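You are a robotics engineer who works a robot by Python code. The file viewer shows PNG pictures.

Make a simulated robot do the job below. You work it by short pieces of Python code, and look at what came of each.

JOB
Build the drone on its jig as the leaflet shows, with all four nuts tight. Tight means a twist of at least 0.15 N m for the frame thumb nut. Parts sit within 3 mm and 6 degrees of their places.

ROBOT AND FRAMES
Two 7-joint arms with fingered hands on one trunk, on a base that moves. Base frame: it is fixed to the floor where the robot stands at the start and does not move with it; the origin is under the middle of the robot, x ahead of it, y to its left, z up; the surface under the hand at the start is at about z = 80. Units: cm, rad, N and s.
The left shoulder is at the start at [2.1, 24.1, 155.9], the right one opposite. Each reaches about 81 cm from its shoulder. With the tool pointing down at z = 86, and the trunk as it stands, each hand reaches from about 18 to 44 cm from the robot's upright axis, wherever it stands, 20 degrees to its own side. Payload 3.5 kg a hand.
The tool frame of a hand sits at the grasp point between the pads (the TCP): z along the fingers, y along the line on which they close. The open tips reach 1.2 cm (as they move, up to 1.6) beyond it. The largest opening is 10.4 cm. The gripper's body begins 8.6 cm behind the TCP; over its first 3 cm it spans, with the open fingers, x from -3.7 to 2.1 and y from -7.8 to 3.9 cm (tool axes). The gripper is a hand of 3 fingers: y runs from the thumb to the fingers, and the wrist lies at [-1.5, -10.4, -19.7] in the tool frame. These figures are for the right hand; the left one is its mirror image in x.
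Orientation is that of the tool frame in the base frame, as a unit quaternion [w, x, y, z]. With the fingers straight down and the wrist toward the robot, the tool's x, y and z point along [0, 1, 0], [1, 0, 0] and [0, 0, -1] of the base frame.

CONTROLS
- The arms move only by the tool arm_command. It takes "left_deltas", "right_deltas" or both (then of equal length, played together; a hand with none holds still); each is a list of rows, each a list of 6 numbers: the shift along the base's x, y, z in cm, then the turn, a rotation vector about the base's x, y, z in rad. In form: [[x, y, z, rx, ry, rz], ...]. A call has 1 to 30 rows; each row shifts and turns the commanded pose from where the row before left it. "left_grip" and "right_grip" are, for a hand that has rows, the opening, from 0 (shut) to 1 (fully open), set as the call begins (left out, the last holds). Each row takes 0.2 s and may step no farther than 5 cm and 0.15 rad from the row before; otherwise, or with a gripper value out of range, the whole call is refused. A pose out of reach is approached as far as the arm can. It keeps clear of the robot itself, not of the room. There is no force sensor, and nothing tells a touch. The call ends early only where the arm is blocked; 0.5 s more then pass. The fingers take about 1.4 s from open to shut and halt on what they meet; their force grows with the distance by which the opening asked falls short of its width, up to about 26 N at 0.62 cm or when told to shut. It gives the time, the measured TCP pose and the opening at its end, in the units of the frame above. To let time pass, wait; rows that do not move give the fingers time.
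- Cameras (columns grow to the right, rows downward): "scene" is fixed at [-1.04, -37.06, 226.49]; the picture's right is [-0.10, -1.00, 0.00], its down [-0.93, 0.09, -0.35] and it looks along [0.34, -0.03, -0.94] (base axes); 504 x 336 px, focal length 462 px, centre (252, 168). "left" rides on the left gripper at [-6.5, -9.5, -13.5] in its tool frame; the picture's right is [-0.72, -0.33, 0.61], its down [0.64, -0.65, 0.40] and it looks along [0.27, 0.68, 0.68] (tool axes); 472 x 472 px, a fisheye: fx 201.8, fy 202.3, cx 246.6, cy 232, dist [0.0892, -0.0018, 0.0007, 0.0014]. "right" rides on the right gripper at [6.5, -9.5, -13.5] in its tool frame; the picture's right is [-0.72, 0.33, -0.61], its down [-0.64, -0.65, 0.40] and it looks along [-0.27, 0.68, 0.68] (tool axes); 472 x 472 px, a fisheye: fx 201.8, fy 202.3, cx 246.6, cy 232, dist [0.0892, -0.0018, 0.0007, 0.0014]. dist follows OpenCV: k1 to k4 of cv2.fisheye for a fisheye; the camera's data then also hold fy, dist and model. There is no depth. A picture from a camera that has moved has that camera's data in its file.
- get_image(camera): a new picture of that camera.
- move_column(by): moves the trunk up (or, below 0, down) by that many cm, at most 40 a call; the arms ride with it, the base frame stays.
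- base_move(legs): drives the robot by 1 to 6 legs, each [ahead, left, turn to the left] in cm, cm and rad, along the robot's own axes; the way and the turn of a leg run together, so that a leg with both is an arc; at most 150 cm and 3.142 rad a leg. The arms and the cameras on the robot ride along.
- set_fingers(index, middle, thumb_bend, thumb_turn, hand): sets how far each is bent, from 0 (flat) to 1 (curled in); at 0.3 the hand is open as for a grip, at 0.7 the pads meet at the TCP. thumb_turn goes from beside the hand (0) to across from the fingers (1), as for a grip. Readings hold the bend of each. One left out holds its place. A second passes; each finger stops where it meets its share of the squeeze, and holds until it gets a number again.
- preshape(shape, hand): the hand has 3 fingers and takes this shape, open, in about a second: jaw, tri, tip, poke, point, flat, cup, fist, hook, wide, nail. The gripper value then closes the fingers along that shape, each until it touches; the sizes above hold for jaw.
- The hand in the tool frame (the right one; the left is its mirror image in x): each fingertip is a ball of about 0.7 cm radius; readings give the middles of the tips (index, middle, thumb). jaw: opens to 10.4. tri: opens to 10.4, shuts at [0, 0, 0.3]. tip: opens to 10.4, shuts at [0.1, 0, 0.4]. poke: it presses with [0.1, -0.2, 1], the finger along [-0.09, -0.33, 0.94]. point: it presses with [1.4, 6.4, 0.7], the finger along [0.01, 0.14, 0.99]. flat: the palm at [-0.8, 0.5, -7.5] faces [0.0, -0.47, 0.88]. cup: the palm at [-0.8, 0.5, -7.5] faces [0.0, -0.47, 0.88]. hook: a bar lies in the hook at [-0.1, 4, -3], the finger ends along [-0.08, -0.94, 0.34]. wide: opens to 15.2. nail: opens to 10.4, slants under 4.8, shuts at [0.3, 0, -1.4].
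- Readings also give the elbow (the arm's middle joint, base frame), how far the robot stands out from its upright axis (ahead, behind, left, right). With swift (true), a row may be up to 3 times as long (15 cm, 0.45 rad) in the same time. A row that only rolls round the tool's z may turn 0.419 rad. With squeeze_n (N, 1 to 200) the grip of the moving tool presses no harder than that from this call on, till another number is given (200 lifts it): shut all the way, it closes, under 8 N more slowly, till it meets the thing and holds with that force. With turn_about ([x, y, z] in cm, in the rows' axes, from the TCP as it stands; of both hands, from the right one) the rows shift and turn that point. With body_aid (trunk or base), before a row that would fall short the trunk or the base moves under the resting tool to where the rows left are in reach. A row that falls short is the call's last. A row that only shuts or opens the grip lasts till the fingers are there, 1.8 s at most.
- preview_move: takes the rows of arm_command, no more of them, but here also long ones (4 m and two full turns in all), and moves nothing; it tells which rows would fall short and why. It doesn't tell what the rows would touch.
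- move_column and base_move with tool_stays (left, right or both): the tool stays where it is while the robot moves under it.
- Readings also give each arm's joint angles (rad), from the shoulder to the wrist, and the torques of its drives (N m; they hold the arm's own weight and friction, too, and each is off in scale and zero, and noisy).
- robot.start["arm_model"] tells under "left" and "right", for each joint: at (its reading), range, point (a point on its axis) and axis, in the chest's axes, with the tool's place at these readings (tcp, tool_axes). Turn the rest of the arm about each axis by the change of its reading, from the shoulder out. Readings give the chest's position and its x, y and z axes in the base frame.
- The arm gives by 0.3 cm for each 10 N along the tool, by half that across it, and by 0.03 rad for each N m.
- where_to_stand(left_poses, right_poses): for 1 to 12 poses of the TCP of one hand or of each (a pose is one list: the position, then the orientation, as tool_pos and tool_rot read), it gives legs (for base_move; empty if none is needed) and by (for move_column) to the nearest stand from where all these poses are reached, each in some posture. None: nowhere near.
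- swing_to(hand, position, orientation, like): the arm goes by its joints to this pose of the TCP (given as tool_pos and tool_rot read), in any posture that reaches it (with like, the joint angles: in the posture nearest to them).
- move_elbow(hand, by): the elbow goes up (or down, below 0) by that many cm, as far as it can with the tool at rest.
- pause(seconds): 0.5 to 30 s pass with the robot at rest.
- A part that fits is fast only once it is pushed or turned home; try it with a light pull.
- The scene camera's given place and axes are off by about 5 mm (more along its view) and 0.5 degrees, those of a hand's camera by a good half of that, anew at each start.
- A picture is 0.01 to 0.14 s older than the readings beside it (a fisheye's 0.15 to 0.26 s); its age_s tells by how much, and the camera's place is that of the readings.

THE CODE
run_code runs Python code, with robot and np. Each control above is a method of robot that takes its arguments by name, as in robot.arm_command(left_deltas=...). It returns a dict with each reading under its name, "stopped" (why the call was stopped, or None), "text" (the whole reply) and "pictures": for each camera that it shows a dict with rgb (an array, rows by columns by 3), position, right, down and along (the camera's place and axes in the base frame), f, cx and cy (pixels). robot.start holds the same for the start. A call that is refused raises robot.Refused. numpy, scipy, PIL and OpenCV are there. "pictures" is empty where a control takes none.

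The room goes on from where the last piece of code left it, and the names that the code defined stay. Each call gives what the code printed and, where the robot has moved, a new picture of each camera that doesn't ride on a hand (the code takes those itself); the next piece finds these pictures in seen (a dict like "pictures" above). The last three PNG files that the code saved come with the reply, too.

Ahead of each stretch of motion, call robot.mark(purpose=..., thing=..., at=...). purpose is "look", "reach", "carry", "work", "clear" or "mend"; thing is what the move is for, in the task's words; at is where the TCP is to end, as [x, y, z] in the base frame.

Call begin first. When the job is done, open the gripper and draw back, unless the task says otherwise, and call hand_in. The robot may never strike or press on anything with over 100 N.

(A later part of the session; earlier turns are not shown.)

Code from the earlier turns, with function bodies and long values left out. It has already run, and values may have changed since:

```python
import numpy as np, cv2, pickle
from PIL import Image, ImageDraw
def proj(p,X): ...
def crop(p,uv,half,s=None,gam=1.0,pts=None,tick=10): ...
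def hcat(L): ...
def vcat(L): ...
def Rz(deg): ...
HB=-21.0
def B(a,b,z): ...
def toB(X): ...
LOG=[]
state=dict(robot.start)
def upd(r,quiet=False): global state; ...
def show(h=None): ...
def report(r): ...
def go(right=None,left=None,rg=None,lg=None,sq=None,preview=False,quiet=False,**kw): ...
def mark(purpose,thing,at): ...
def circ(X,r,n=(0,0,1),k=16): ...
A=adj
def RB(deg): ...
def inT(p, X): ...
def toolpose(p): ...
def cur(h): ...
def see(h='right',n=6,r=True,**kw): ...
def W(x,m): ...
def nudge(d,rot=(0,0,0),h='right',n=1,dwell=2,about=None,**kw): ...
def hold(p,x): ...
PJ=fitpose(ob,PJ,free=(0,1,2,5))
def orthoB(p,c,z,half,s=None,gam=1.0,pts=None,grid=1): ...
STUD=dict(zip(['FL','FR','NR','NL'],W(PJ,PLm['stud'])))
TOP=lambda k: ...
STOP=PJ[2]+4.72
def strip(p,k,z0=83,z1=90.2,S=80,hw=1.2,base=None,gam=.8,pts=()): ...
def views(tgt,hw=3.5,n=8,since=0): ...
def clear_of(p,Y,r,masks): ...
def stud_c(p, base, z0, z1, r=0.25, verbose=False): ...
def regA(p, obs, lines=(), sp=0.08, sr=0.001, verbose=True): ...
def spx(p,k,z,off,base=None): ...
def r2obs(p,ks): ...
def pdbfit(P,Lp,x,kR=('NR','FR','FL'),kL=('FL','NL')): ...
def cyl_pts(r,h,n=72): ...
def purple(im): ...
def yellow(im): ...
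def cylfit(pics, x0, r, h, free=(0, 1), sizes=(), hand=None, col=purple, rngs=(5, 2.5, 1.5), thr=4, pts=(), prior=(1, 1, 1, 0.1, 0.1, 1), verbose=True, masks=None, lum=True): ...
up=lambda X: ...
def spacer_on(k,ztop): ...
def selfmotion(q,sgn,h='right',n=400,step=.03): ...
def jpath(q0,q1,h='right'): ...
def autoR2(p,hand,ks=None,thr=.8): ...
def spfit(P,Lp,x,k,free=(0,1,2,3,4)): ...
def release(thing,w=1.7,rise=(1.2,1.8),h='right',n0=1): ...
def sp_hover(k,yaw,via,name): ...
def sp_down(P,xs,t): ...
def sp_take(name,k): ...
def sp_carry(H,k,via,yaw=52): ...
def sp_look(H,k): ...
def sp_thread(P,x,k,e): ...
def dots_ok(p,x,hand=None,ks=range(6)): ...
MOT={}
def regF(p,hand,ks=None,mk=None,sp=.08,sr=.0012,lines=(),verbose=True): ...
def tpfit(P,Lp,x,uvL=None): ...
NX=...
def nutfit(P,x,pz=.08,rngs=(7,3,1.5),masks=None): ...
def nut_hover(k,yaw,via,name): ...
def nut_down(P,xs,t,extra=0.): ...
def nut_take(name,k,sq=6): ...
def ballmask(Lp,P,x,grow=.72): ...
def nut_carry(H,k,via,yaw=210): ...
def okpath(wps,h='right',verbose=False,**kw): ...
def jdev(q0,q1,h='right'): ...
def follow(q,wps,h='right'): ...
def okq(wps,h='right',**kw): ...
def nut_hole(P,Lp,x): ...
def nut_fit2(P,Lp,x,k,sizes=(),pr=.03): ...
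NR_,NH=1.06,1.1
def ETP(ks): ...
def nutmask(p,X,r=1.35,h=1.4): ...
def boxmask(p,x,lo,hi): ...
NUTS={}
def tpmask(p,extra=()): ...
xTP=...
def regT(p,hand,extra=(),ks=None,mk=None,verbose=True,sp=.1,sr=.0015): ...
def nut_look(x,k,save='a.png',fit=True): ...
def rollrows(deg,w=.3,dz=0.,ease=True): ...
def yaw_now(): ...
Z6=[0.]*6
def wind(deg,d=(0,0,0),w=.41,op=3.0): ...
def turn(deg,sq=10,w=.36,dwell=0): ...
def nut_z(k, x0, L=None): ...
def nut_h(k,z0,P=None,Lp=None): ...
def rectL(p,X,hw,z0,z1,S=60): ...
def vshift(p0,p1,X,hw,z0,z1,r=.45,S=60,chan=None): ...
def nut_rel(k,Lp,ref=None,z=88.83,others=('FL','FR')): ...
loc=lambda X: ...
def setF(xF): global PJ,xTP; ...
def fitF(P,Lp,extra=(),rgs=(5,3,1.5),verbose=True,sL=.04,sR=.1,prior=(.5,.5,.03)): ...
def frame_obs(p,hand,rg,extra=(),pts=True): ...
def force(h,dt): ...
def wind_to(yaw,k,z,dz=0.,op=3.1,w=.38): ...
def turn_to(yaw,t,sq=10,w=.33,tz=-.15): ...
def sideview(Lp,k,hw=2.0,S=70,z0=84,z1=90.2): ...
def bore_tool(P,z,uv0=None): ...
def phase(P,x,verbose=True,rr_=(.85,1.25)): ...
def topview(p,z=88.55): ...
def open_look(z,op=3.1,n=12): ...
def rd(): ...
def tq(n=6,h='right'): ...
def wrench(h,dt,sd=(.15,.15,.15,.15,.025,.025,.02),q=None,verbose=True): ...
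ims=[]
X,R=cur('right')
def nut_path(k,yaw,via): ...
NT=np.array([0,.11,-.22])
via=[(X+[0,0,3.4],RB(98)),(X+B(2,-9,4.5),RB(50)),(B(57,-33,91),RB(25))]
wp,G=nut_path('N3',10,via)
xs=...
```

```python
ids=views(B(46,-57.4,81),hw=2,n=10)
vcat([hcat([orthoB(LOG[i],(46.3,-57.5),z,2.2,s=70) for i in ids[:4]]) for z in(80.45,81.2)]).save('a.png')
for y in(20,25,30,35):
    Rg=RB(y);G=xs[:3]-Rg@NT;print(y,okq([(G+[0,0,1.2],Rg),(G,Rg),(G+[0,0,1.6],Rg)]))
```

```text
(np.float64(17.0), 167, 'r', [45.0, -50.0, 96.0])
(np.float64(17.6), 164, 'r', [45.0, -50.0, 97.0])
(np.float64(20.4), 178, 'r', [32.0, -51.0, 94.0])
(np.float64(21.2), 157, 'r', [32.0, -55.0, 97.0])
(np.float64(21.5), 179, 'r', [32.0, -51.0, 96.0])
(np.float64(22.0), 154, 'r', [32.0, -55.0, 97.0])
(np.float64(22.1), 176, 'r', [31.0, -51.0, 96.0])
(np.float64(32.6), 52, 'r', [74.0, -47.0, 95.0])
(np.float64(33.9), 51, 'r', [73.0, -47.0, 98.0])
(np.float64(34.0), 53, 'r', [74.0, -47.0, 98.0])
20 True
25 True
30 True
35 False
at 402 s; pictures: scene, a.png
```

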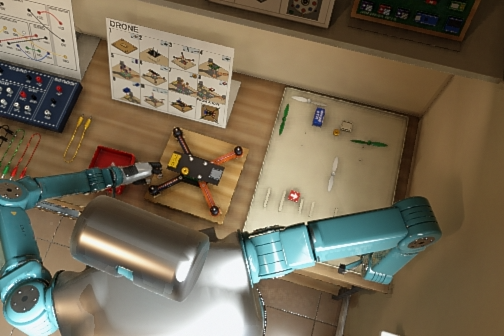

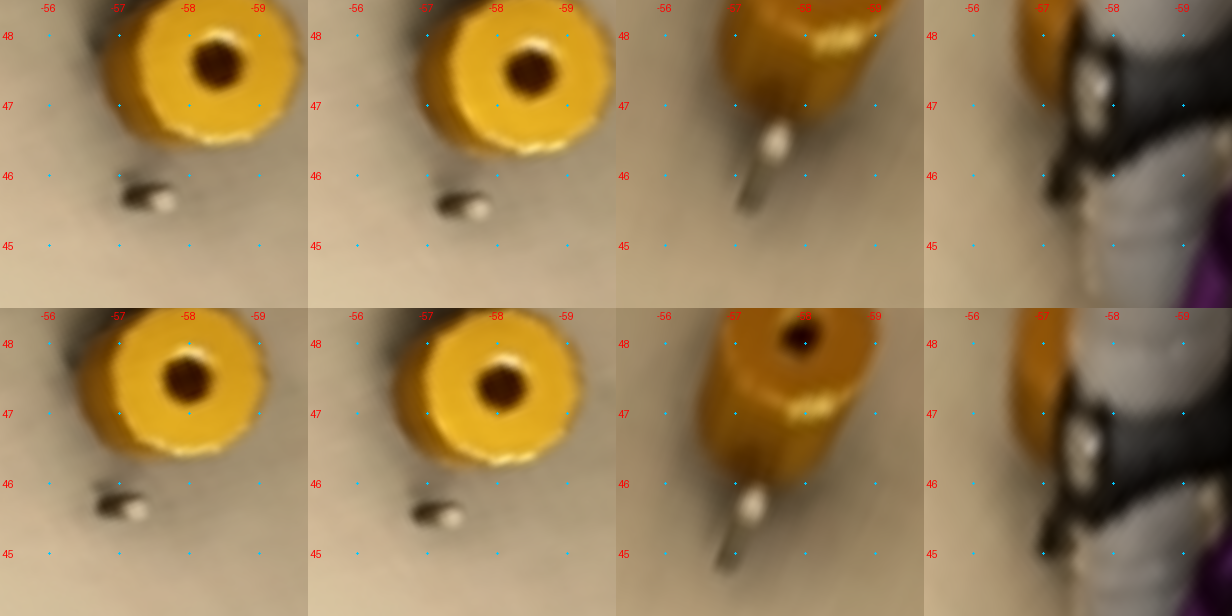

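```python
Rg=RB(25);G=xs[:3]-Rg@NT
go(right=[(G+[0,0,1.0],Rg),(G,Rg)],v=1.2,w=.12,blend=.4)
P=see();xs=nutfit(P,xs,.05,(4,2,1.5));t=inT(P,xs[:3]);print('in tool',t,bore_tool(P,81.8)[0],P['tips'][:,1]);show('right')
crop(A(P),(235,268),50,gam=.8,s=7).save('a.png')
```

```text
right B [ 47.369 -57.825  81.8  ] rot/down [-0.2  0.3 24.7] w 3.01 elbow [ 43.6 -60.7 129.1] q [0.251, 1.63, -1.95, 1.733, -1.443, -0.838, 3.012]
t 403.2 chest [ 16.5 -13.8 130.1] [8.36, -19.46, 0.132]
B [ 47.455 -57.757  81.716] lean [0. 0.] r 1.060 h 1.10 n [30] med 0.10
in tool [-0.024  0.178 -0.016] [ 0.042  0.088 -0.1  ] [ 2.29  2.25 -2.4 ]
right B [ 47.369 -57.825  81.8  ] rot/down [-0.2  0.3 24.7] w 3.01 elbow [ 43.6 -60.7 129.1] q [0.251, 1.63, -1.95, 1.733, -1.443, -0.838, 3.012]
t 403.2 chest [ 16.5 -13.8 130.1] [8.36, -19.46, 0.132]
at 403 s; pictures: scene, a.png
```

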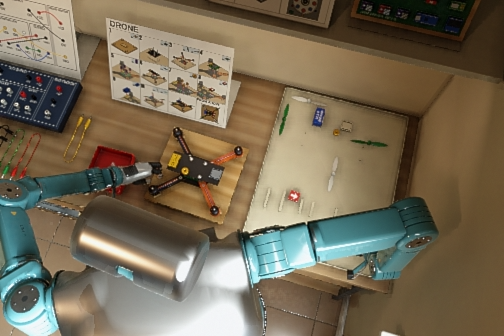

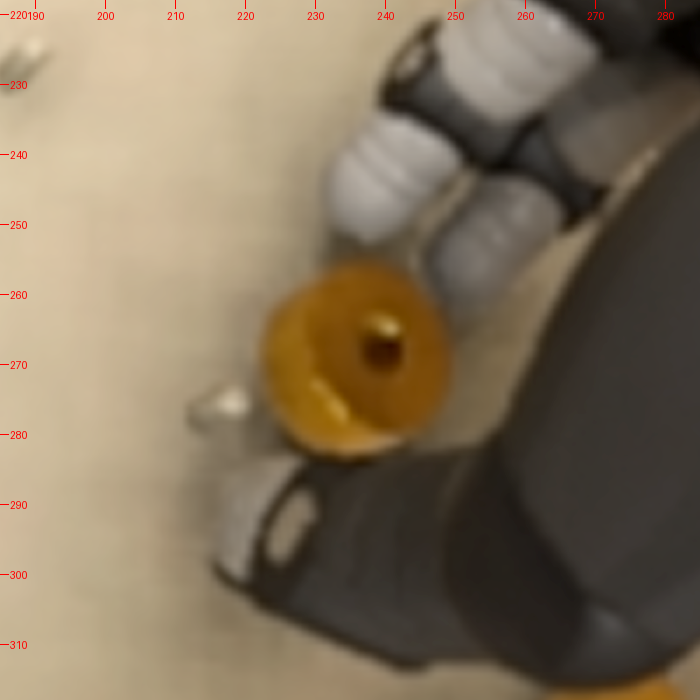

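```python
X,R=cur('right')
def tail(Xg,yaw=205):return [(Xg+B(3,-9,4),RB(45)),(Xg+[0,0,3],RB(130)),(Xg+[0,0,1.2],RB(yaw)),(Xg,RB(yaw))]
Xg=np.r_[STUD['NR'][:2],STOP+1.4+.4]
via=[(X+[0,0,1.6],R),(X+B(1.5,3,6),RB(20)),(B(57,-33,93),RB(25))]
ok=okpath(via+tail(Xg),v=4.5,w=.145,blend=2.5,verbose=True)
if ok:
    P,H=nut_take('second frame thumb nut','NR');show('right')
    crop(A(P),(235,268),50,gam=.8,s=7).save('a.png')
```

```text
17 ['every row is in reach']
width 1.29 [[0.93, 1.27, 0.35], [-0.87, 1.43, 0.37], [-0.07, -1.72, 0.27]] [0.65, 0.65, 0.65, 1.0] t 405.0
B [ 47.725 -57.738  83.024] lean [0. 0.] r 1.060 h 1.10 n [42] med 0.28
[-0.264  0.288  0.289]
right B [ 47.4   -57.599  83.32 ] rot/down [-0.2  0.3 24.7] w 1.22 elbow [ 43.2 -60.7 130.6] q [0.25, 1.689, -1.941, 1.787, -1.459, -0.826, 3.011]
t 406.1 chest [ 16.5 -13.8 130.1] [8.36, -19.46, 0.132]
at 406 s; pictures: scene, a.png
```

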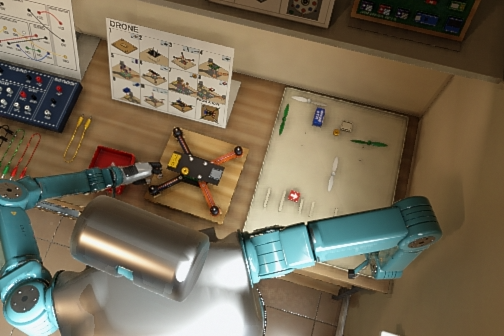

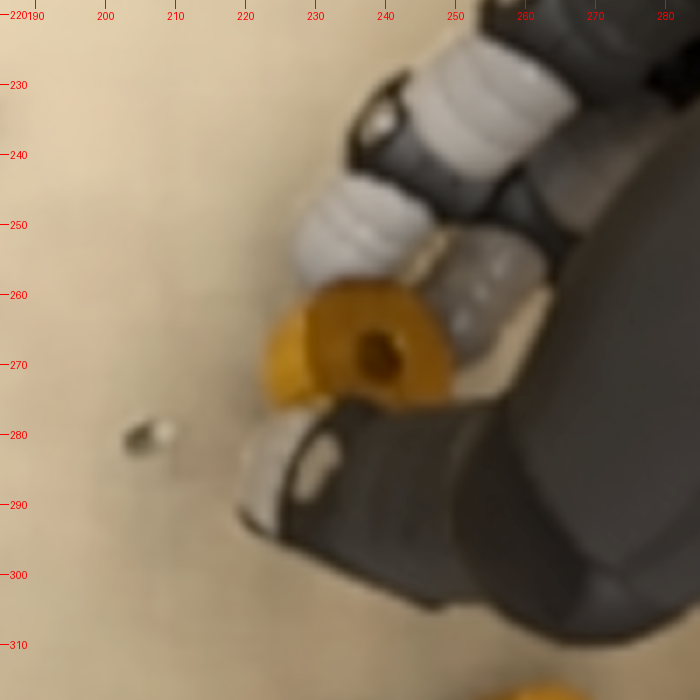

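```python
X,R=toolpose(P);t,x,n=bore_tool(P,X[2]+.08);print(t,n)
H=hold(P,x);print(H[0])
Rg=RB(205);Xg=np.r_[STUD['NR'][:2],STOP+1.4+.45]-Rg@H[0]
via=[(X+B(1.5,3,4.5),RB(20)),(B(57,-33,93),RB(25))]
if okpath(via+tail(Xg),v=4.5,w=.145,blend=2.5):
    go(right=via+tail(Xg),v=4.5,w=.145,blend=2.5)
    P=see(r=False);Lp=see('left',r=False);fitF(P,Lp)
    print(bore_tool(P,toolpose(P)[0][2]+.08)[0])
    hcat([strip(P,'NR',85,91),strip(Lp,'NR',85,91),crop(A(P),(230,270),30,gam=.7,s=8),crop(A(Lp),proj(A(Lp),TOP('NR')),30,gam=.7,s=8)]).save('a.png')
```

```text
[-0.045 -0.041 -0.08 ] 16
[-0.045 -0.041 -0.08 ]
right B [54.386 -5.955 89.83 ] rot/down [  -0.1    0.1 -154.7] w 1.18 elbow [ 56.  -26.  117.2] q [1.178, 0.286, -1.508, 1.159, 1.717, -1.724, -2.204]
t 413.5 chest [ 16.5 -13.8 130.2] [8.36, -19.46, 0.132]
frame [0.6  0.06] turn -4.6 n [(86, 0), (61, 2)] med 0.23 float [array([ 0.05, -0.11, -0.1 ]), array([-0.01,  0.02, -0.07])]
[-0.046 -0.05  -0.08 ]
at 414 s; pictures: scene, a.png
```

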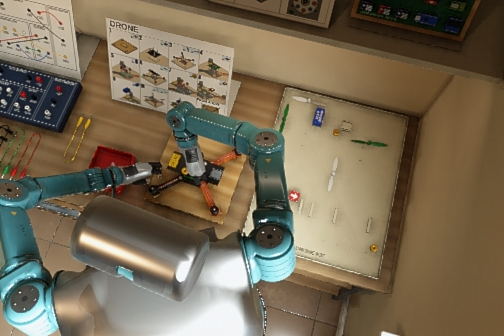

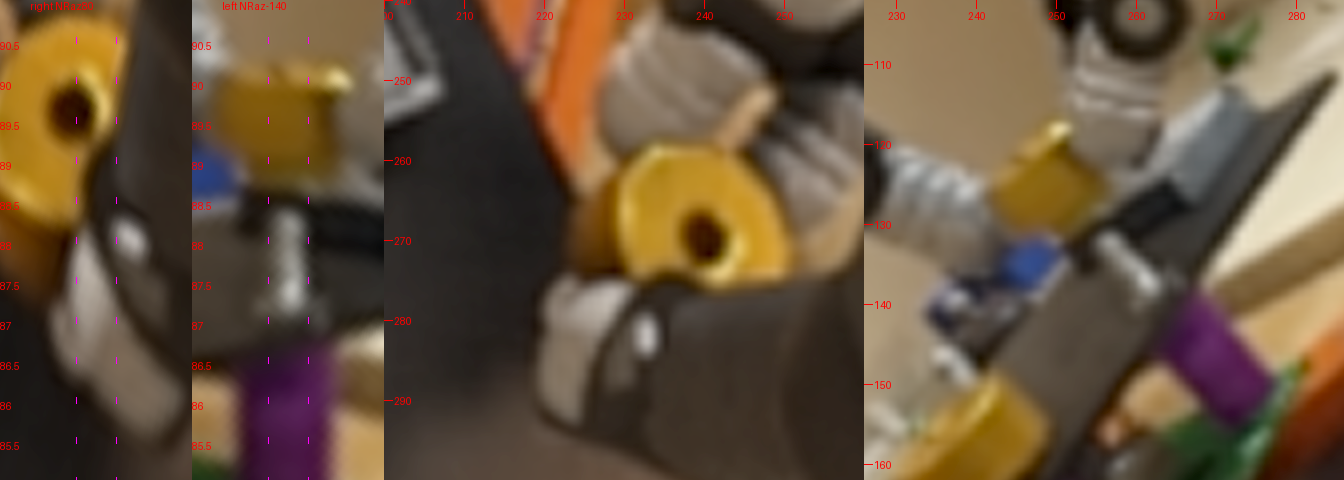

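```python
def ov(p,c,half,s,gam=.7):
    a=A(p);pts=[proj(a,TOP(k)) for k in STUD]+[proj(a,MOT[k][:3]) for k in STUD]+[proj(a,W(xTP,[x,y,0])) for x in(-8.62,-4,0,4,8.62) for y in(-3.22,3.22)]
    return crop(a,c,half,s=s,gam=gam,pts=pts)
hcat([ov(P,(225,255),110,3.2),ov(Lp,(250,160),110,3.2)]).save('a.png')
print({k:toB(v).round(2) for k,v in STUD.items()})
```

```text
{'FL': array([59.35, -1.24, 83.56]), 'FR': array([58.95, -6.02, 83.56]), 'NR': array([54.17, -5.62, 83.56]), 'NL': array([54.56, -0.84, 83.56])}
at 414 s; pictures: a.png
```

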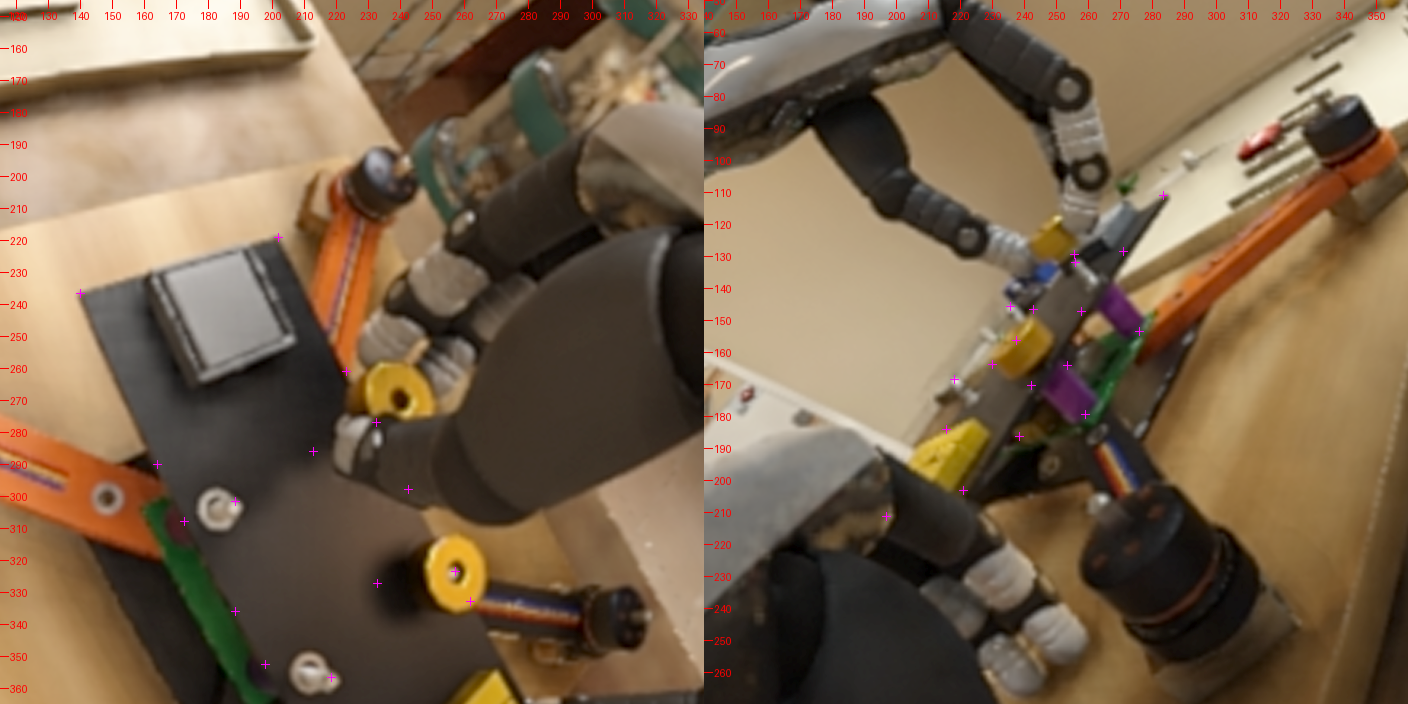

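```python
def nut_now(P,Lp,H,k,save='a.png'):
    x=up(toolpose(P)[0]+toolpose(P)[1]@H[0])
    t,xb,n=bore_tool(P,x[2]);a=A(P);u=proj(a,xb[:3])
    mL=ballmask(Lp,P,x,.6)
    x=cylfit([Lp,P],xb,NR_,NH,free=(0,1,2),prior=(.3,.3,.2,.05,.05,1),masks=[mL,np.ones((472,472),np.uint8)],rngs=(4,2,1.5),col=yellow,pts=[(P,[0,0,0],u)]*3,verbose=True)
    print('top',toB(x[:3]-TOP(k)).round(2),'in tool',inT(P,x[:3]))
    aL=A(Lp);cp=[proj(aL,Y) for z in(0,-NH) for Y in circ(x[:3]+[0,0,z],NR_,[0,0,1.],12)]
    hcat([strip(P,k,85,91),strip(Lp,k,85,91,hw=1.6),crop(aL,proj(aL,x[:3]-[0,0,1.]),18,gam=.7,s=14,pts=cp+[proj(aL,TOP(k))]),orthoB(P,toB(PJ[:3])[:2],STOP,4,s=60,pts=[TOP(j) for j in STUD])]).save(save)
    return x
x=nut_now(P,Lp,H,'NR')
```

```text
B [54.427 -6.03  89.944] lean [0. 0.] r 1.060 h 1.10 n [24] med 0.27
top [ 0.26 -0.41  1.66] in tool [-0.012 -0.1   -0.152]
at 414 s; pictures: a.png
```

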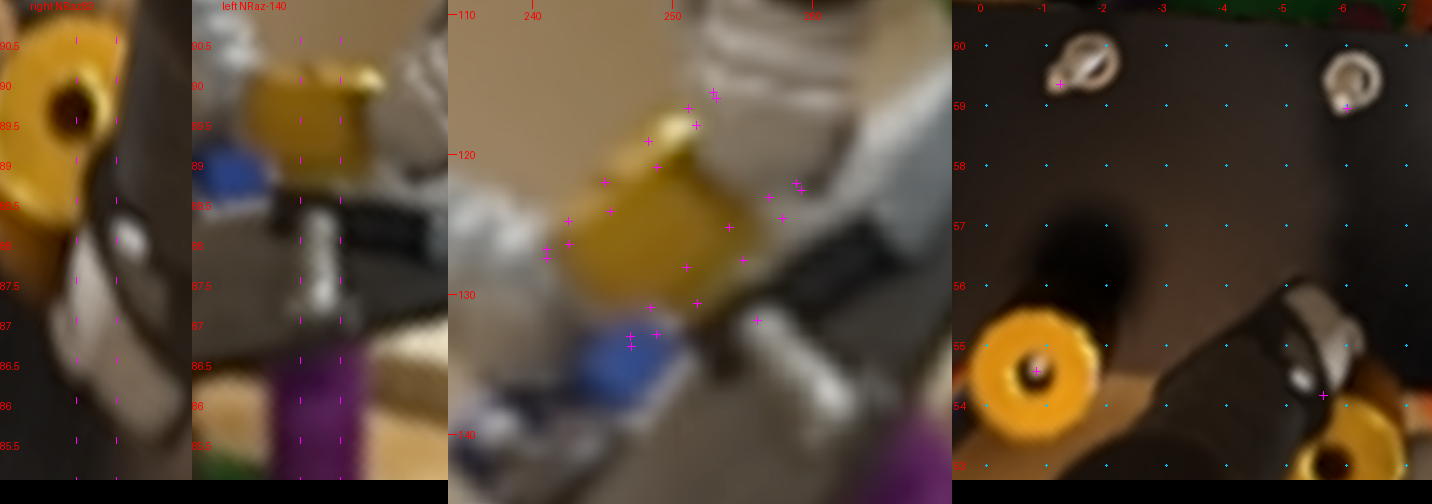

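```python
nudge(B(-.2,.4,0)-B(0,0,0),n=1,dwell=2)
P=see(r=False);Lp=see('left',r=False);fitF(P,Lp);x=nut_now(P,Lp,H,'NR');print(toB(toolpose(P)[0]+toolpose(P)[1]@H[0]-TOP('NR')))
```

```text
frame [0.53 0.13] turn -4.7 n [(94, 1), (64, 2)] med 0.20 float [array([ 0.06, -0.08, -0.18]), array([-0.01,  0.01, -0.07])]
B [54.13  -5.551 89.941] lean [0. 0.] r 1.060 h 1.10 n [25] med 0.30
top [0.04 0.   1.66] in tool [-0.071  0.041  0.027]
[0.125 0.014 1.766]
at 414 s; pictures: scene, a.png
```

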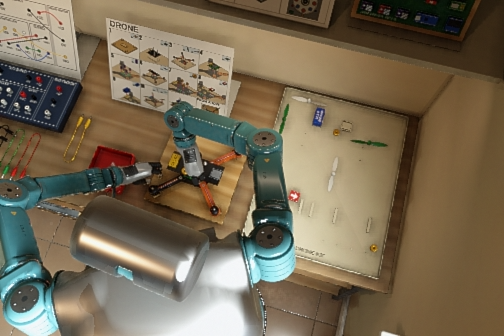

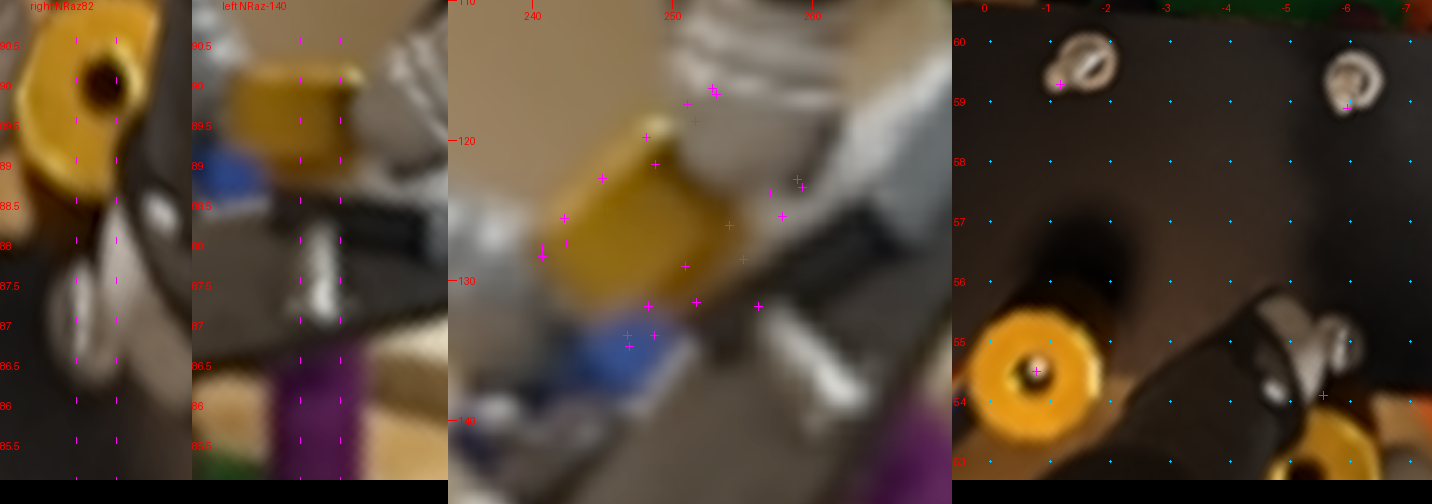

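```python
D=lambda a,b,z:B(a,b,z)-B(0,0,0)
r=upd(robot.arm_command(right_deltas=[[*D(-.05,-.06,-.15),0,0,0],[0,0,-.25,0,0,0],[0,0,-.25,0,0,0],Z6,Z6]));report(r)
P0,Lp0=P,Lp
P=see(r=False);Lp=see('left',r=False);fitF(P,Lp);x=nut_now(P,Lp,H,'NR');print(toB(toolpose(P)[0]+toolpose(P)[1]@H[0]-TOP('NR')),bore_tool(P,toolpose(P)[0][2]+.08)[0],state['right_width'])
```

```text
frame [0.58 0.08] turn -4.7 n [(91, 0), (58, 2)] med 0.24 float [array([ 0.04, -0.06, -0.2 ]), array([-0.01,  0.01, -0.05])]
B [53.962 -5.506 89.202] lean [0. 0.] r 1.060 h 1.10 n [26] med 0.41
top [-0.19  0.1   0.92] in tool [-0.231  0.118  0.093]
[ 0.036 -0.003  1.094] [-0.149 -0.004 -0.08 ] 1.19
at 415 s; pictures: scene, a.png
```

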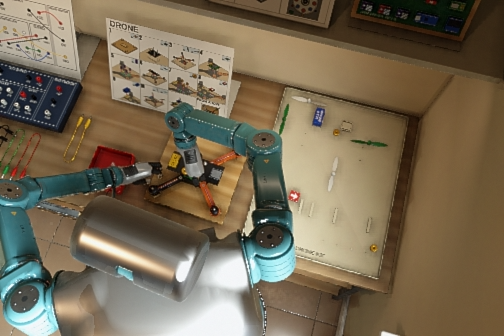

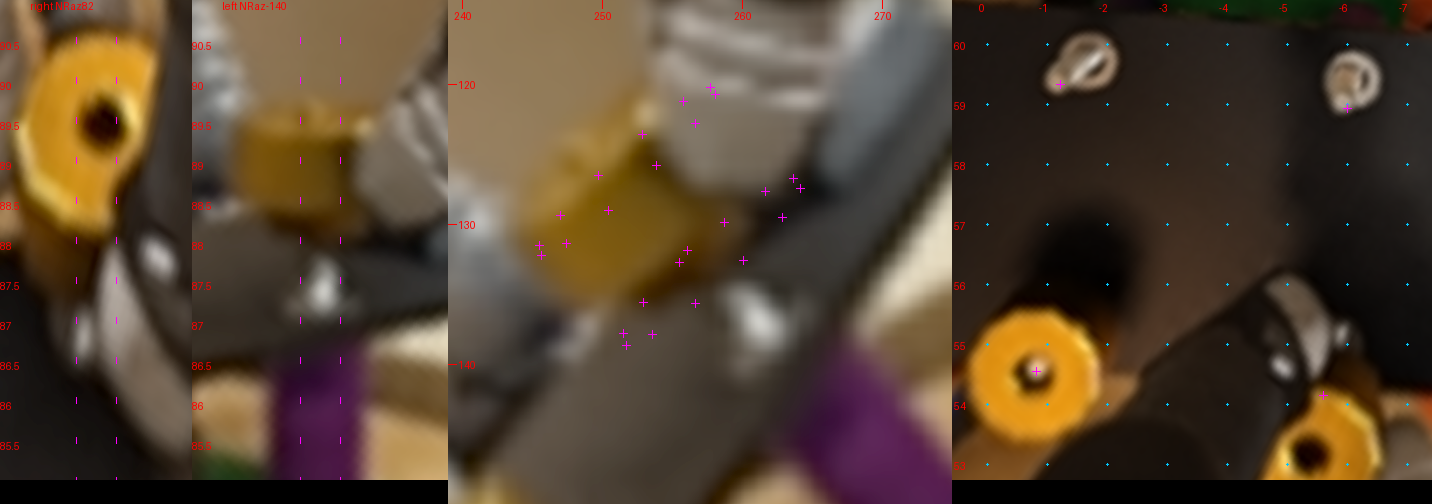

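```python
r=upd(robot.arm_command(right_deltas=[[*D(.05,-.14,0),0,0,0],[0,0,-.15,0,0,0],[0,0,-.15,0,0,0],Z6,Z6]));report(r)
P0,Lp0=P,Lp
P=see(r=False);Lp=see('left',r=False);fitF(P,Lp);x=nut_now(P,Lp,H,'NR');print(toB(toolpose(P)[0]+toolpose(P)[1]@H[0]-TOP('NR')),bore_tool(P,toolpose(P)[0][2]+.08)[0],state['right_width'])
```

```text
frame [0.58 0.08] turn -4.7 n [(89, 0), (63, 2)] med 0.22 float [array([ 0.02, -0.09, -0.14]), array([-0.  ,  0.02, -0.07])]
B [54.225 -5.742 89.051] lean [0. 0.] r 1.060 h 1.10 n [32] med 0.67
top [ 0.08 -0.14  0.77] in tool [-0.074 -0.076 -0.102]
[ 0.061 -0.183  0.748] [-0.085 -0.059 -0.08 ] 1.19
at 416 s; pictures: scene, a.png
```

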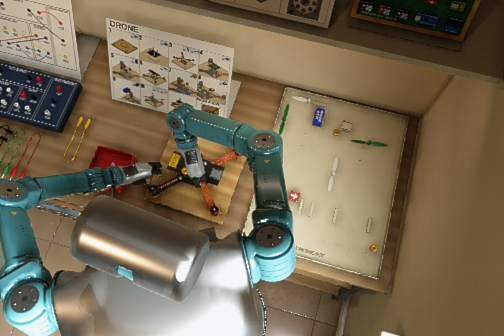

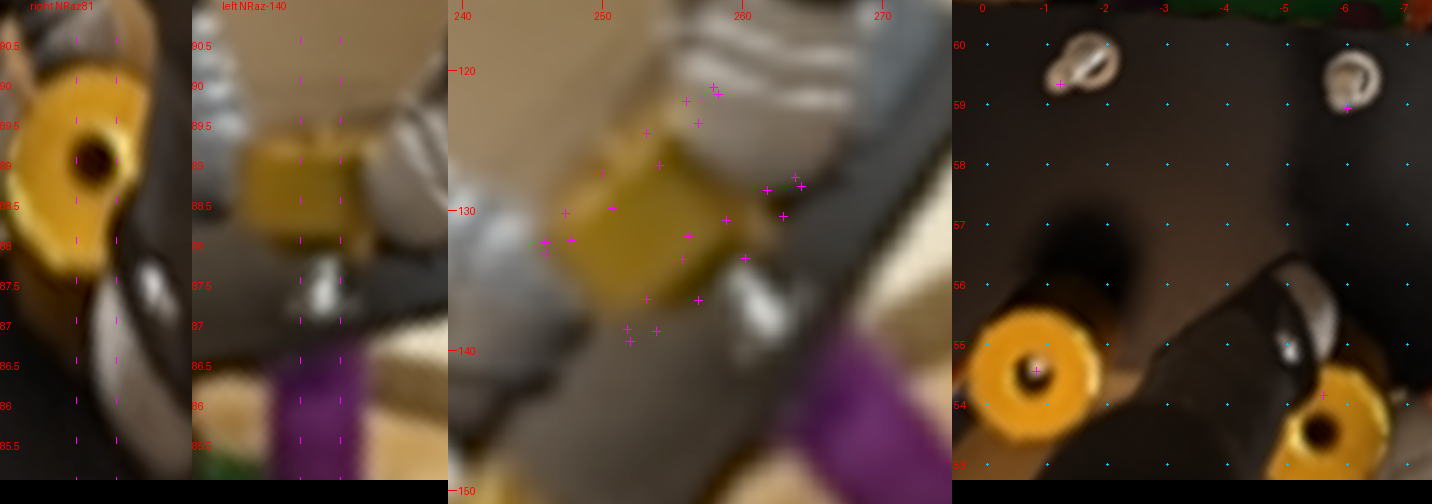

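```python
X,R=cur('right');mark('work','second frame thumb nut',X-[0,0,.4])
rows=[[*D(0,.04,-.17),0,0,0],[0,0,-.15,0,0,0]]+rollrows(10-yaw_now(),.33,dz=-.08)+[Z6]
print('every row' in robot.preview_move(right_deltas=rows)['text'])
r=upd(robot.arm_command(right_deltas=rows));report(r)
TQ=[('NR1',np.array(state['right_joint torques']),list(state['right_joint angles']))]
P=see(r=False);Lp=see('left',r=False);fitF(P,Lp);print(bore_tool(P,88.8)[0],state['right_width'],state['right_fingertips'],TQ[-1]);show('right')
hcat([crop(A(P),(236,268),32,gam=.7,s=7),sideview(Lp,'NR',hw=2.5,S=75)]).save('a.png')
```

```text
True
frame [0.56 0.02] turn -4.0 n [(47, 0), (50, 2)] med 0.17 float [array([ 0.16,  0.02, -0.14]), array([-0.03, -0.  , -0.05])]
[ 0.08  -0.027 -0.217] 1.17 [[0.92, 1.25, 0.37], [-0.96, 1.54, 0.38], [0.09, -1.63, 0.37]] ('NR1', array([ 7.36,  2.74,  4.08,  2.13, -0.57, -1.42, -0.14]), [0.45, 0.415, -1.052, 2.016, -0.096, -1.707, 1.367])
right B [54.117 -5.727 88.81 ] rot/down [ 0.7 -0.   9.7] w 1.17 elbow [ 45.2 -36.7 104. ] q [0.45, 0.415, -1.052, 2.016, -0.096, -1.707, 1.367]
t 419.8 chest [ 16.5 -13.8 130.2] [8.36, -19.46, 0.132]
at 420 s; pictures: scene, a.png
```

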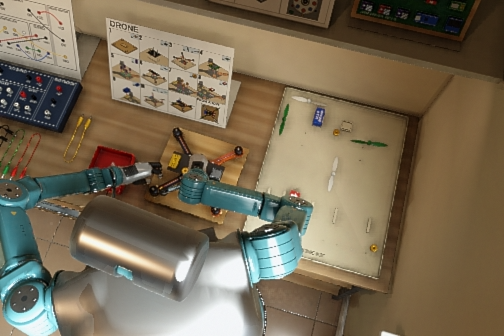

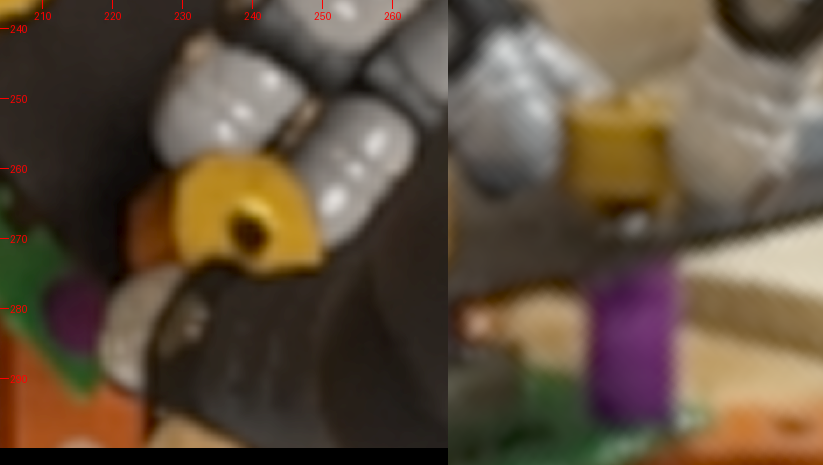

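```python
NUTS['NR']=np.r_[STUD['NR'][:2],88.85]
ych=lambda im:(im[...,0]+im[...,1])/2-im[...,2]
REC={}
def stroke(k,z,sq=8,y1=10,y0=205,tz=-.15):
    o=wind_to(y0,k,z)
    if o is None:return False
    P,Lp,t,n=o;L=REC.setdefault(k,[]);L.append(dict(P=P,Lp=Lp,t=t))
    x=bore_tool(P,z)[1];ph=phase(P,x,False)
    dz=vshift(L[0]['Lp'],Lp,STUD[k],1.0,87.4,89.2,chan=ych).round(3)
    print(len(L),'t',t.round(2),n,'dz',dz,'phase %.1f %.3f'%ph,'tcp',toB(cur('right')[0]).round(2))
    if np.linalg.norm(t[:2]-[0,.03])>.4 or n<20:print('off centre');return False
    ok=turn_to(y1,t,sq,tz=tz);L[-1].update(tq=np.array(state['right_joint torques']),q=list(state['right_joint angles']),w=state['right_width'],tips=state['right_fingertips'])
    print('  w',state['right_width'],state['right_fingertips'],state['right_joint torques'],toB(state['right_tool_pos']).round(2),'t',state['time_s']);return ok
ok=stroke('NR',88.85)
P=see(r=False);Lp=see('left',r=False)
hcat([crop(A(REC['NR'][-1]['P']),(236,268),32,gam=.7,s=5.5),sideview(REC['NR'][-1]['Lp'],'NR',hw=2,S=60),crop(A(P),(236,268),32,gam=.7,s=5.5),sideview(Lp,'NR',hw=2,S=60)]).save('a.png')
```

```text
1 t [-0.04 -0.2  -0.05] 41 dz [ 0. -0.  1.] phase 13.3 0.004 tcp [54.13 -5.84 88.81]
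  w 1.62 [[0.9, 1.21, 0.43], [-0.93, 1.36, 0.28], [-0.04, -1.71, 0.28]] [9.26, 1.23, 4.42, 2.5, -0.55, -0.39, -0.01] [54.27 -5.71 88.53] t 428.4
at 428 s; pictures: scene, a.png
```

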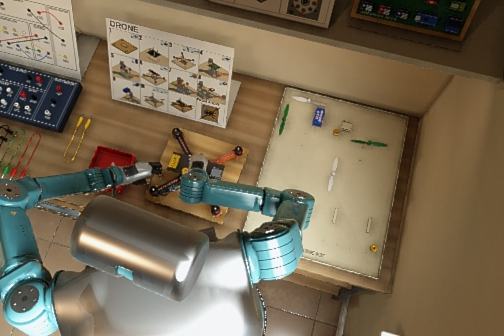

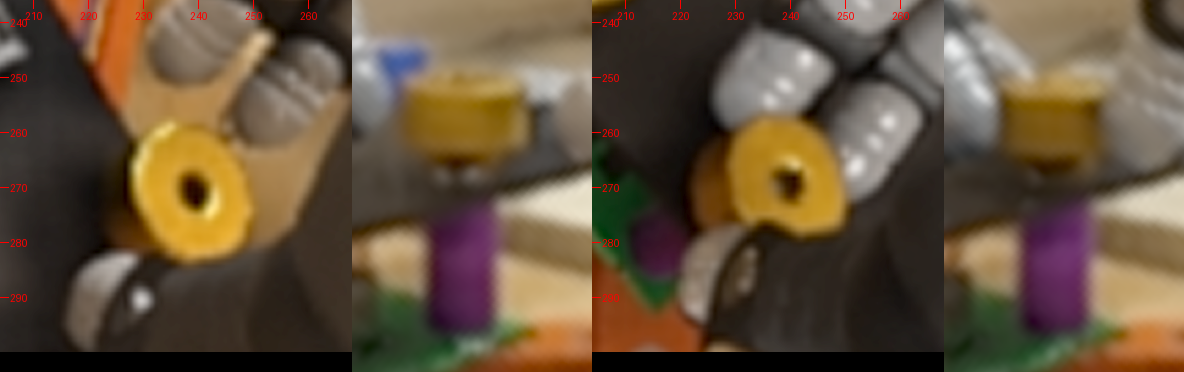

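```python
def sheet(k,n=3):
    P=see(r=False);Lp=see('left',r=False)
    top=[crop(A(e['P']),(236,268),28,gam=.7,s=5,tick=100) for e in REC[k][-n:]]+[crop(A(P),(236,268),28,gam=.7,s=5,tick=100)]
    bot=[sideview(e['Lp'],k,hw=2,S=70,z0=85.5,z1=89.8) for e in REC[k][-n:]]+[sideview(Lp,k,hw=2,S=70,z0=85.5,z1=89.8)]
    vcat([hcat(top),hcat(bot)]).save('a.png');return P,Lp
for z in(88.8,88.76):
    ok=stroke('NR',z)
    if not ok:break
P,Lp=sheet('NR')
```

```text
2 t [ 0.1  -0.05 -0.29] 48 dz [ 0.033 -0.05   0.99 ] phase 1.3 0.002 tcp [54.31 -5.63 88.51]
  w 1.28 [[0.95, 1.25, 0.37], [-0.96, 1.23, 0.41], [0.0, -1.67, 0.3]] [11.32, 2.59, 5.97, 1.96, -1.27, -0.96, -0.07] [54.36 -5.75 88.78] t 436.4
3 t [ 0.03  0.04 -0.01] 41 dz [ 0.033 -0.067  0.973] phase 27.6 0.003 tcp [54.5  -5.7  88.75]
  w 1.46 [[0.92, 1.43, 0.28], [-0.99, 1.37, 0.34], [-0.04, -1.58, 0.26]] [10.61, 2.76, 7.05, 1.73, -1.57, -0.7, 0.02] [54.23 -5.66 88.63] t 444.4
at 444 s; pictures: scene, a.png
```

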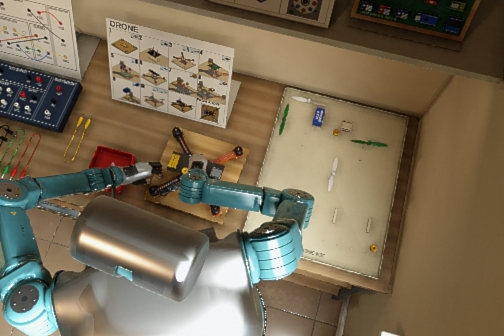

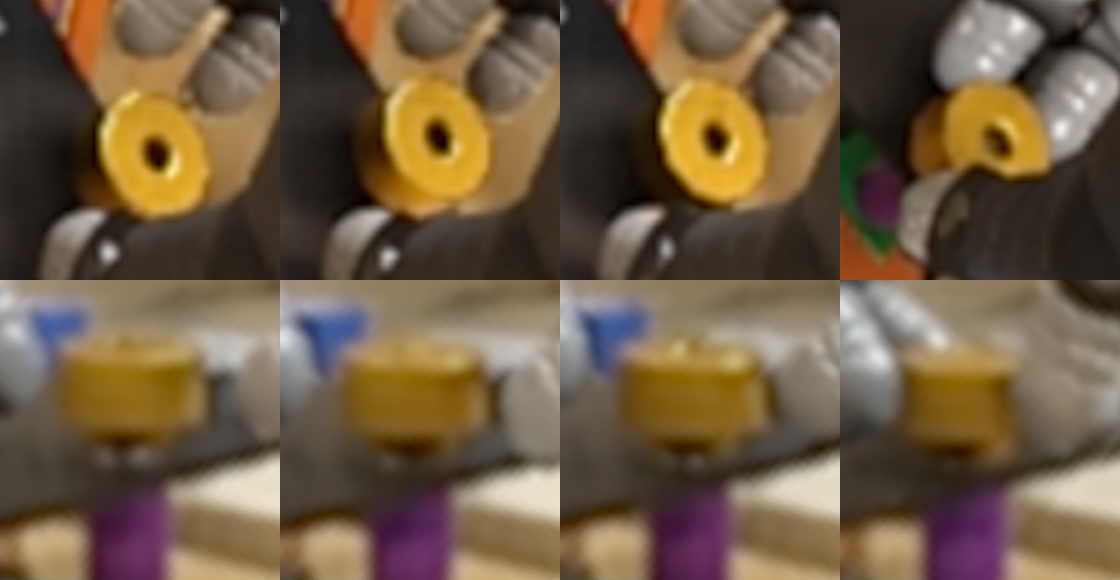

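```python
def drop(L0,L1,k):
    a=vshift(L0,L1,STUD[k],.7,87.7,89.15,r=.35,S=200,chan=ych);b=vshift(L0,L1,STUD[k],1.0,84.6,86.9,r=.3,S=200);return round(a[1]-b[1],3),round(a[0]-b[0],3),round(a[2],3)
for z in(88.72,88.68):
    ok=stroke('NR',z)
    if not ok:break
P,Lp=sheet('NR')
for e in REC['NR']:
    print(drop(REC['NR'][0]['Lp'],e['Lp'],'NR'),end=' ')
    if 'tq' in e:wrench('right',e['tq']-REC['NR'][0]['tq'],q=e['q'])
```

```text
4 t [-0.13 -0.02 -0.19] 45 dz [ 0.017 -0.133  0.973] phase 24.0 0.002 tcp [54.48 -5.63 88.53]
  w 1.52 [[0.86, 1.29, 0.38], [-0.9, 1.39, 0.36], [-0.1, -1.76, 0.27]] [11.76, 0.48, 5.66, 2.75, -1.05, -0.01, 0.04] [54.31 -5.63 88.63] t 452.4
5 t [ 0.17  0.01 -0.04] 48 dz [ 0.05  -0.133  0.953] phase 6.5 0.004 tcp [54.38 -5.61 88.64]
  w 1.11 [[0.88, 1.09, 0.28], [-0.89, 0.94, 0.29], [-0.1, -1.28, 0.25]] [13.14, 0.51, 6.88, 2.83, -1.74, 0.3, 0.12] [54.25 -5.94 88.47] t 460.6
(np.float64(0.0), np.float64(0.0), np.float64(1.0)) F [0. 0. 0.] M [0. 0. 0.] sd [0.533 0.528 0.429 0.107 0.095 0.071] res [0. 0. 0. 0. 0. 0. 0.]
(np.float64(0.02), np.float64(-0.035), np.float64(0.969)) F [ 4.  -0.6  3.1] M [-0.409  0.335 -0.147] sd [0.531 0.528 0.429 0.107 0.095 0.071] res [ 0.15 -0.01 -0.08 -0.06  0.01 -0.    0.  ]
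(np.float64(-0.055), np.float64(0.04), np.float64(0.921)) F [ 5.2 -1.1  1.4] M [ 0.005  0.163 -0.024] sd [0.532 0.528 0.429 0.107 0.095 0.071] res [-0.68 -0.29  0.8  -0.   -0.01  0.   -0.01]
(np.float64(-0.125), np.float64(0.1), np.float64(0.93)) F [3.1 3.8 2.6] M [-0.463  0.392 -0.121] sd [0.531 0.527 0.431 0.107 0.094 0.071] res [ 0.25  0.01 -0.18 -0.07  0.01 -0.    0.  ]
(np.float64(-0.09), np.float64(0.025), np.float64(0.912)) F [5.7 5.1 3.5] M [-0.405  0.309 -0.107] sd [0.533 0.527 0.43  0.107 0.095 0.071] res [ 0.05 -0.06  0.04 -0.06  0.   -0.   -0.  ]
at 461 s; pictures: scene, a.png
```

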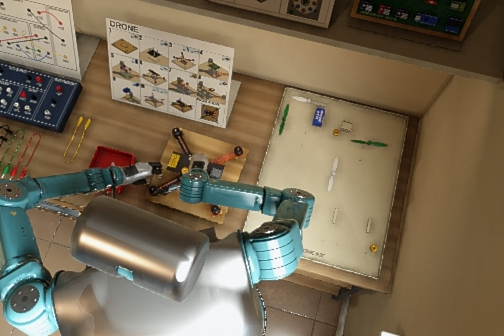

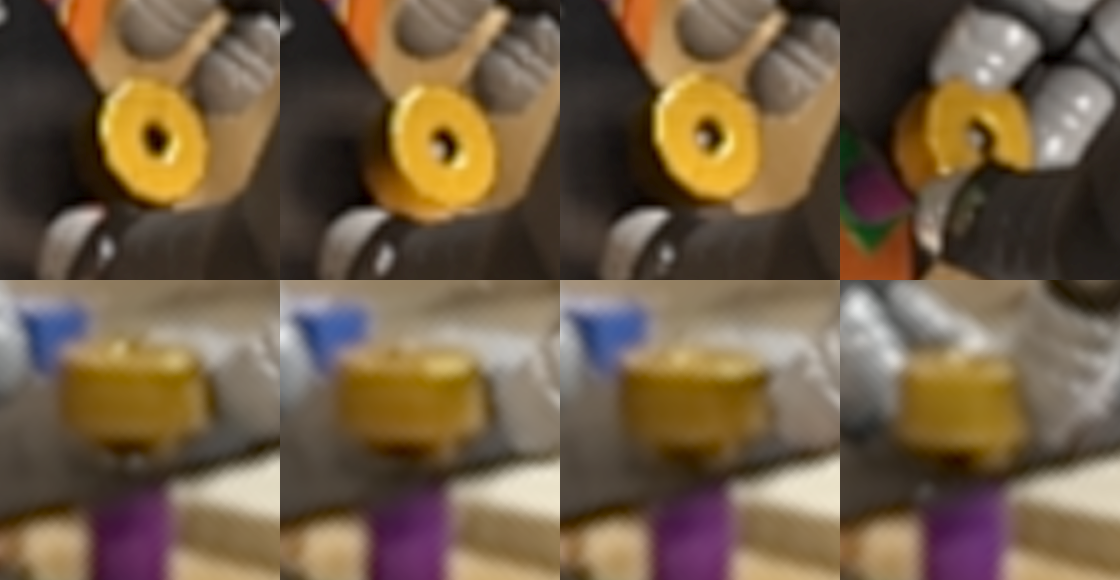

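```python
def rewind(k,z,y0=205):
    o=wind_to(y0,k,z)
    if o is None:return None
    P,Lp,t,n=o;P=see(r=False,n=12);L=REC.setdefault(k,[]);L.append(dict(P=P,Lp=Lp,t=t));ph=phase(P,bore_tool(P,z)[1],False)
    print(len(L),'t',t.round(2),n,'phase %.1f %.3f'%ph,'tcp',toB(cur('right')[0]).round(2));return P,Lp,t
def tv(p,z):
    x_=bore_tool(p,z)[1];return orthoB(p,toB(x_[:3])[:2],z,1.25,s=80,grid=50)
P,Lp,t=rewind('NR',88.6)
vcat([hcat([tv(e['P'],88.6) for e in REC['NR']]),hcat([tv(LOG[i],88.6) for i in(211,226,228,232)]),hcat([sideview(e['Lp'],'NR',hw=1.43,S=70,z0=86,z1=89.5) for e in REC['NR']])]).save('a.png')
```

```text
6 t [-0.31  0.11 -0.06] 46 phase 19.4 0.003 tcp [54.42 -5.75 88.54]
at 464 s; pictures: scene, a.png
```

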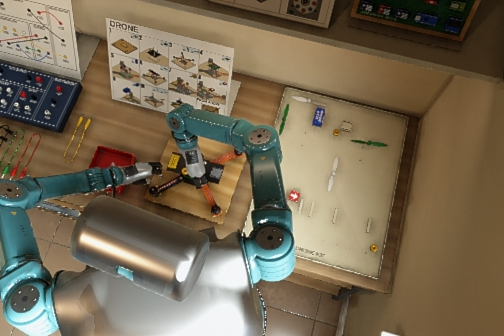

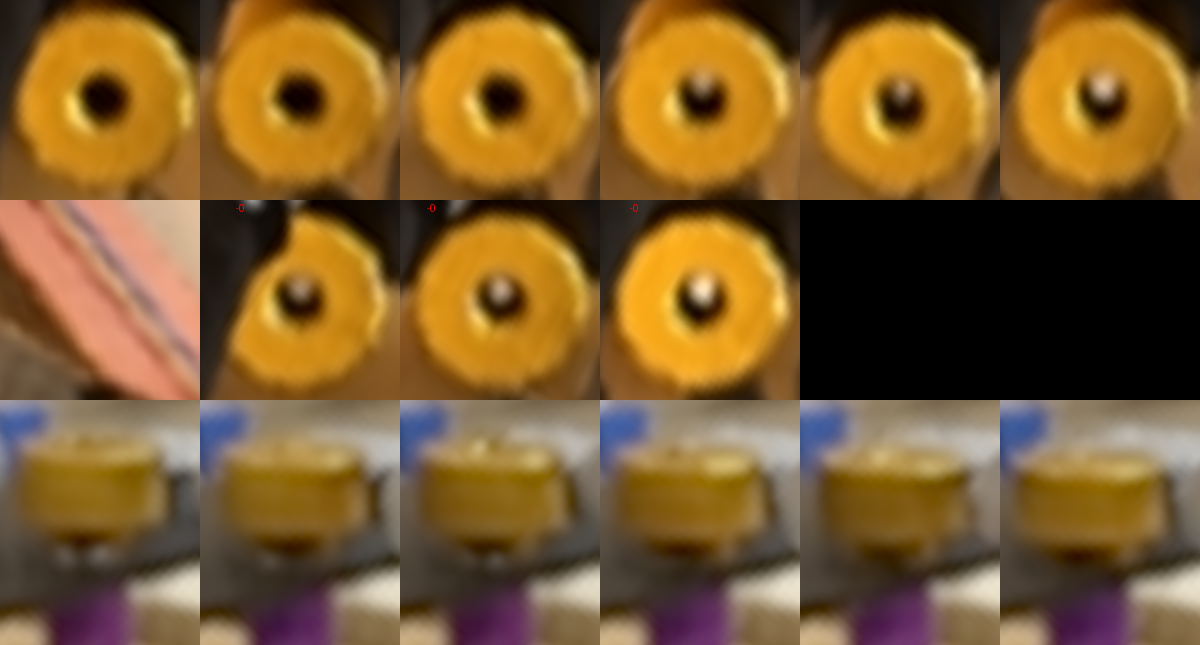

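```python
def turn(k,sq,y1=10,tz=-.2,w=.33):
    e=REC[k][-1];ok=turn_to(y1,e['t'],sq,w=w,tz=tz);e.update(tq=np.array(state['right_joint torques']),q=list(state['right_joint angles']),w=state['right_width'],tips=state['right_fingertips'])
    print('  w',state['right_width'],state['right_fingertips'],state['right_joint torques'],toB(state['right_tool_pos']).round(2),'t',state['time_s']);return ok
turn('NR',11)
Pc=see(r=False);Lc=see('left',r=False)
P,Lp,t=rewind('NR',88.58)
vcat([hcat([tv(e['P'],88.6) for e in REC['NR'][-3:]]+[tv(LOG[232],88.6),crop(A(Pc),(236,268),25,gam=.7,s=4,tick=100)]),hcat([sideview(e['Lp'],'NR',hw=1.43,S=70,z0=86,z1=89.5) for e in REC['NR'][-3:]]+[sideview(Lc,'NR',hw=2.86,S=70,z0=86,z1=89.5)])]).save('a.png')
```

```text
w 0.5 [[0.9, 0.54, 0.31], [-0.95, 1.05, 0.32], [-0.01, -1.24, 0.32]] [12.28, 2.02, 6.38, 2.14, -1.67, -0.6, 0.05] [54.2  -5.52 88.41] t 468.8
7 t [ 0.03  0.08 -0.19] 49 phase 25.0 0.005 tcp [54.35 -5.6  88.39]
at 473 s; pictures: scene, a.png
```

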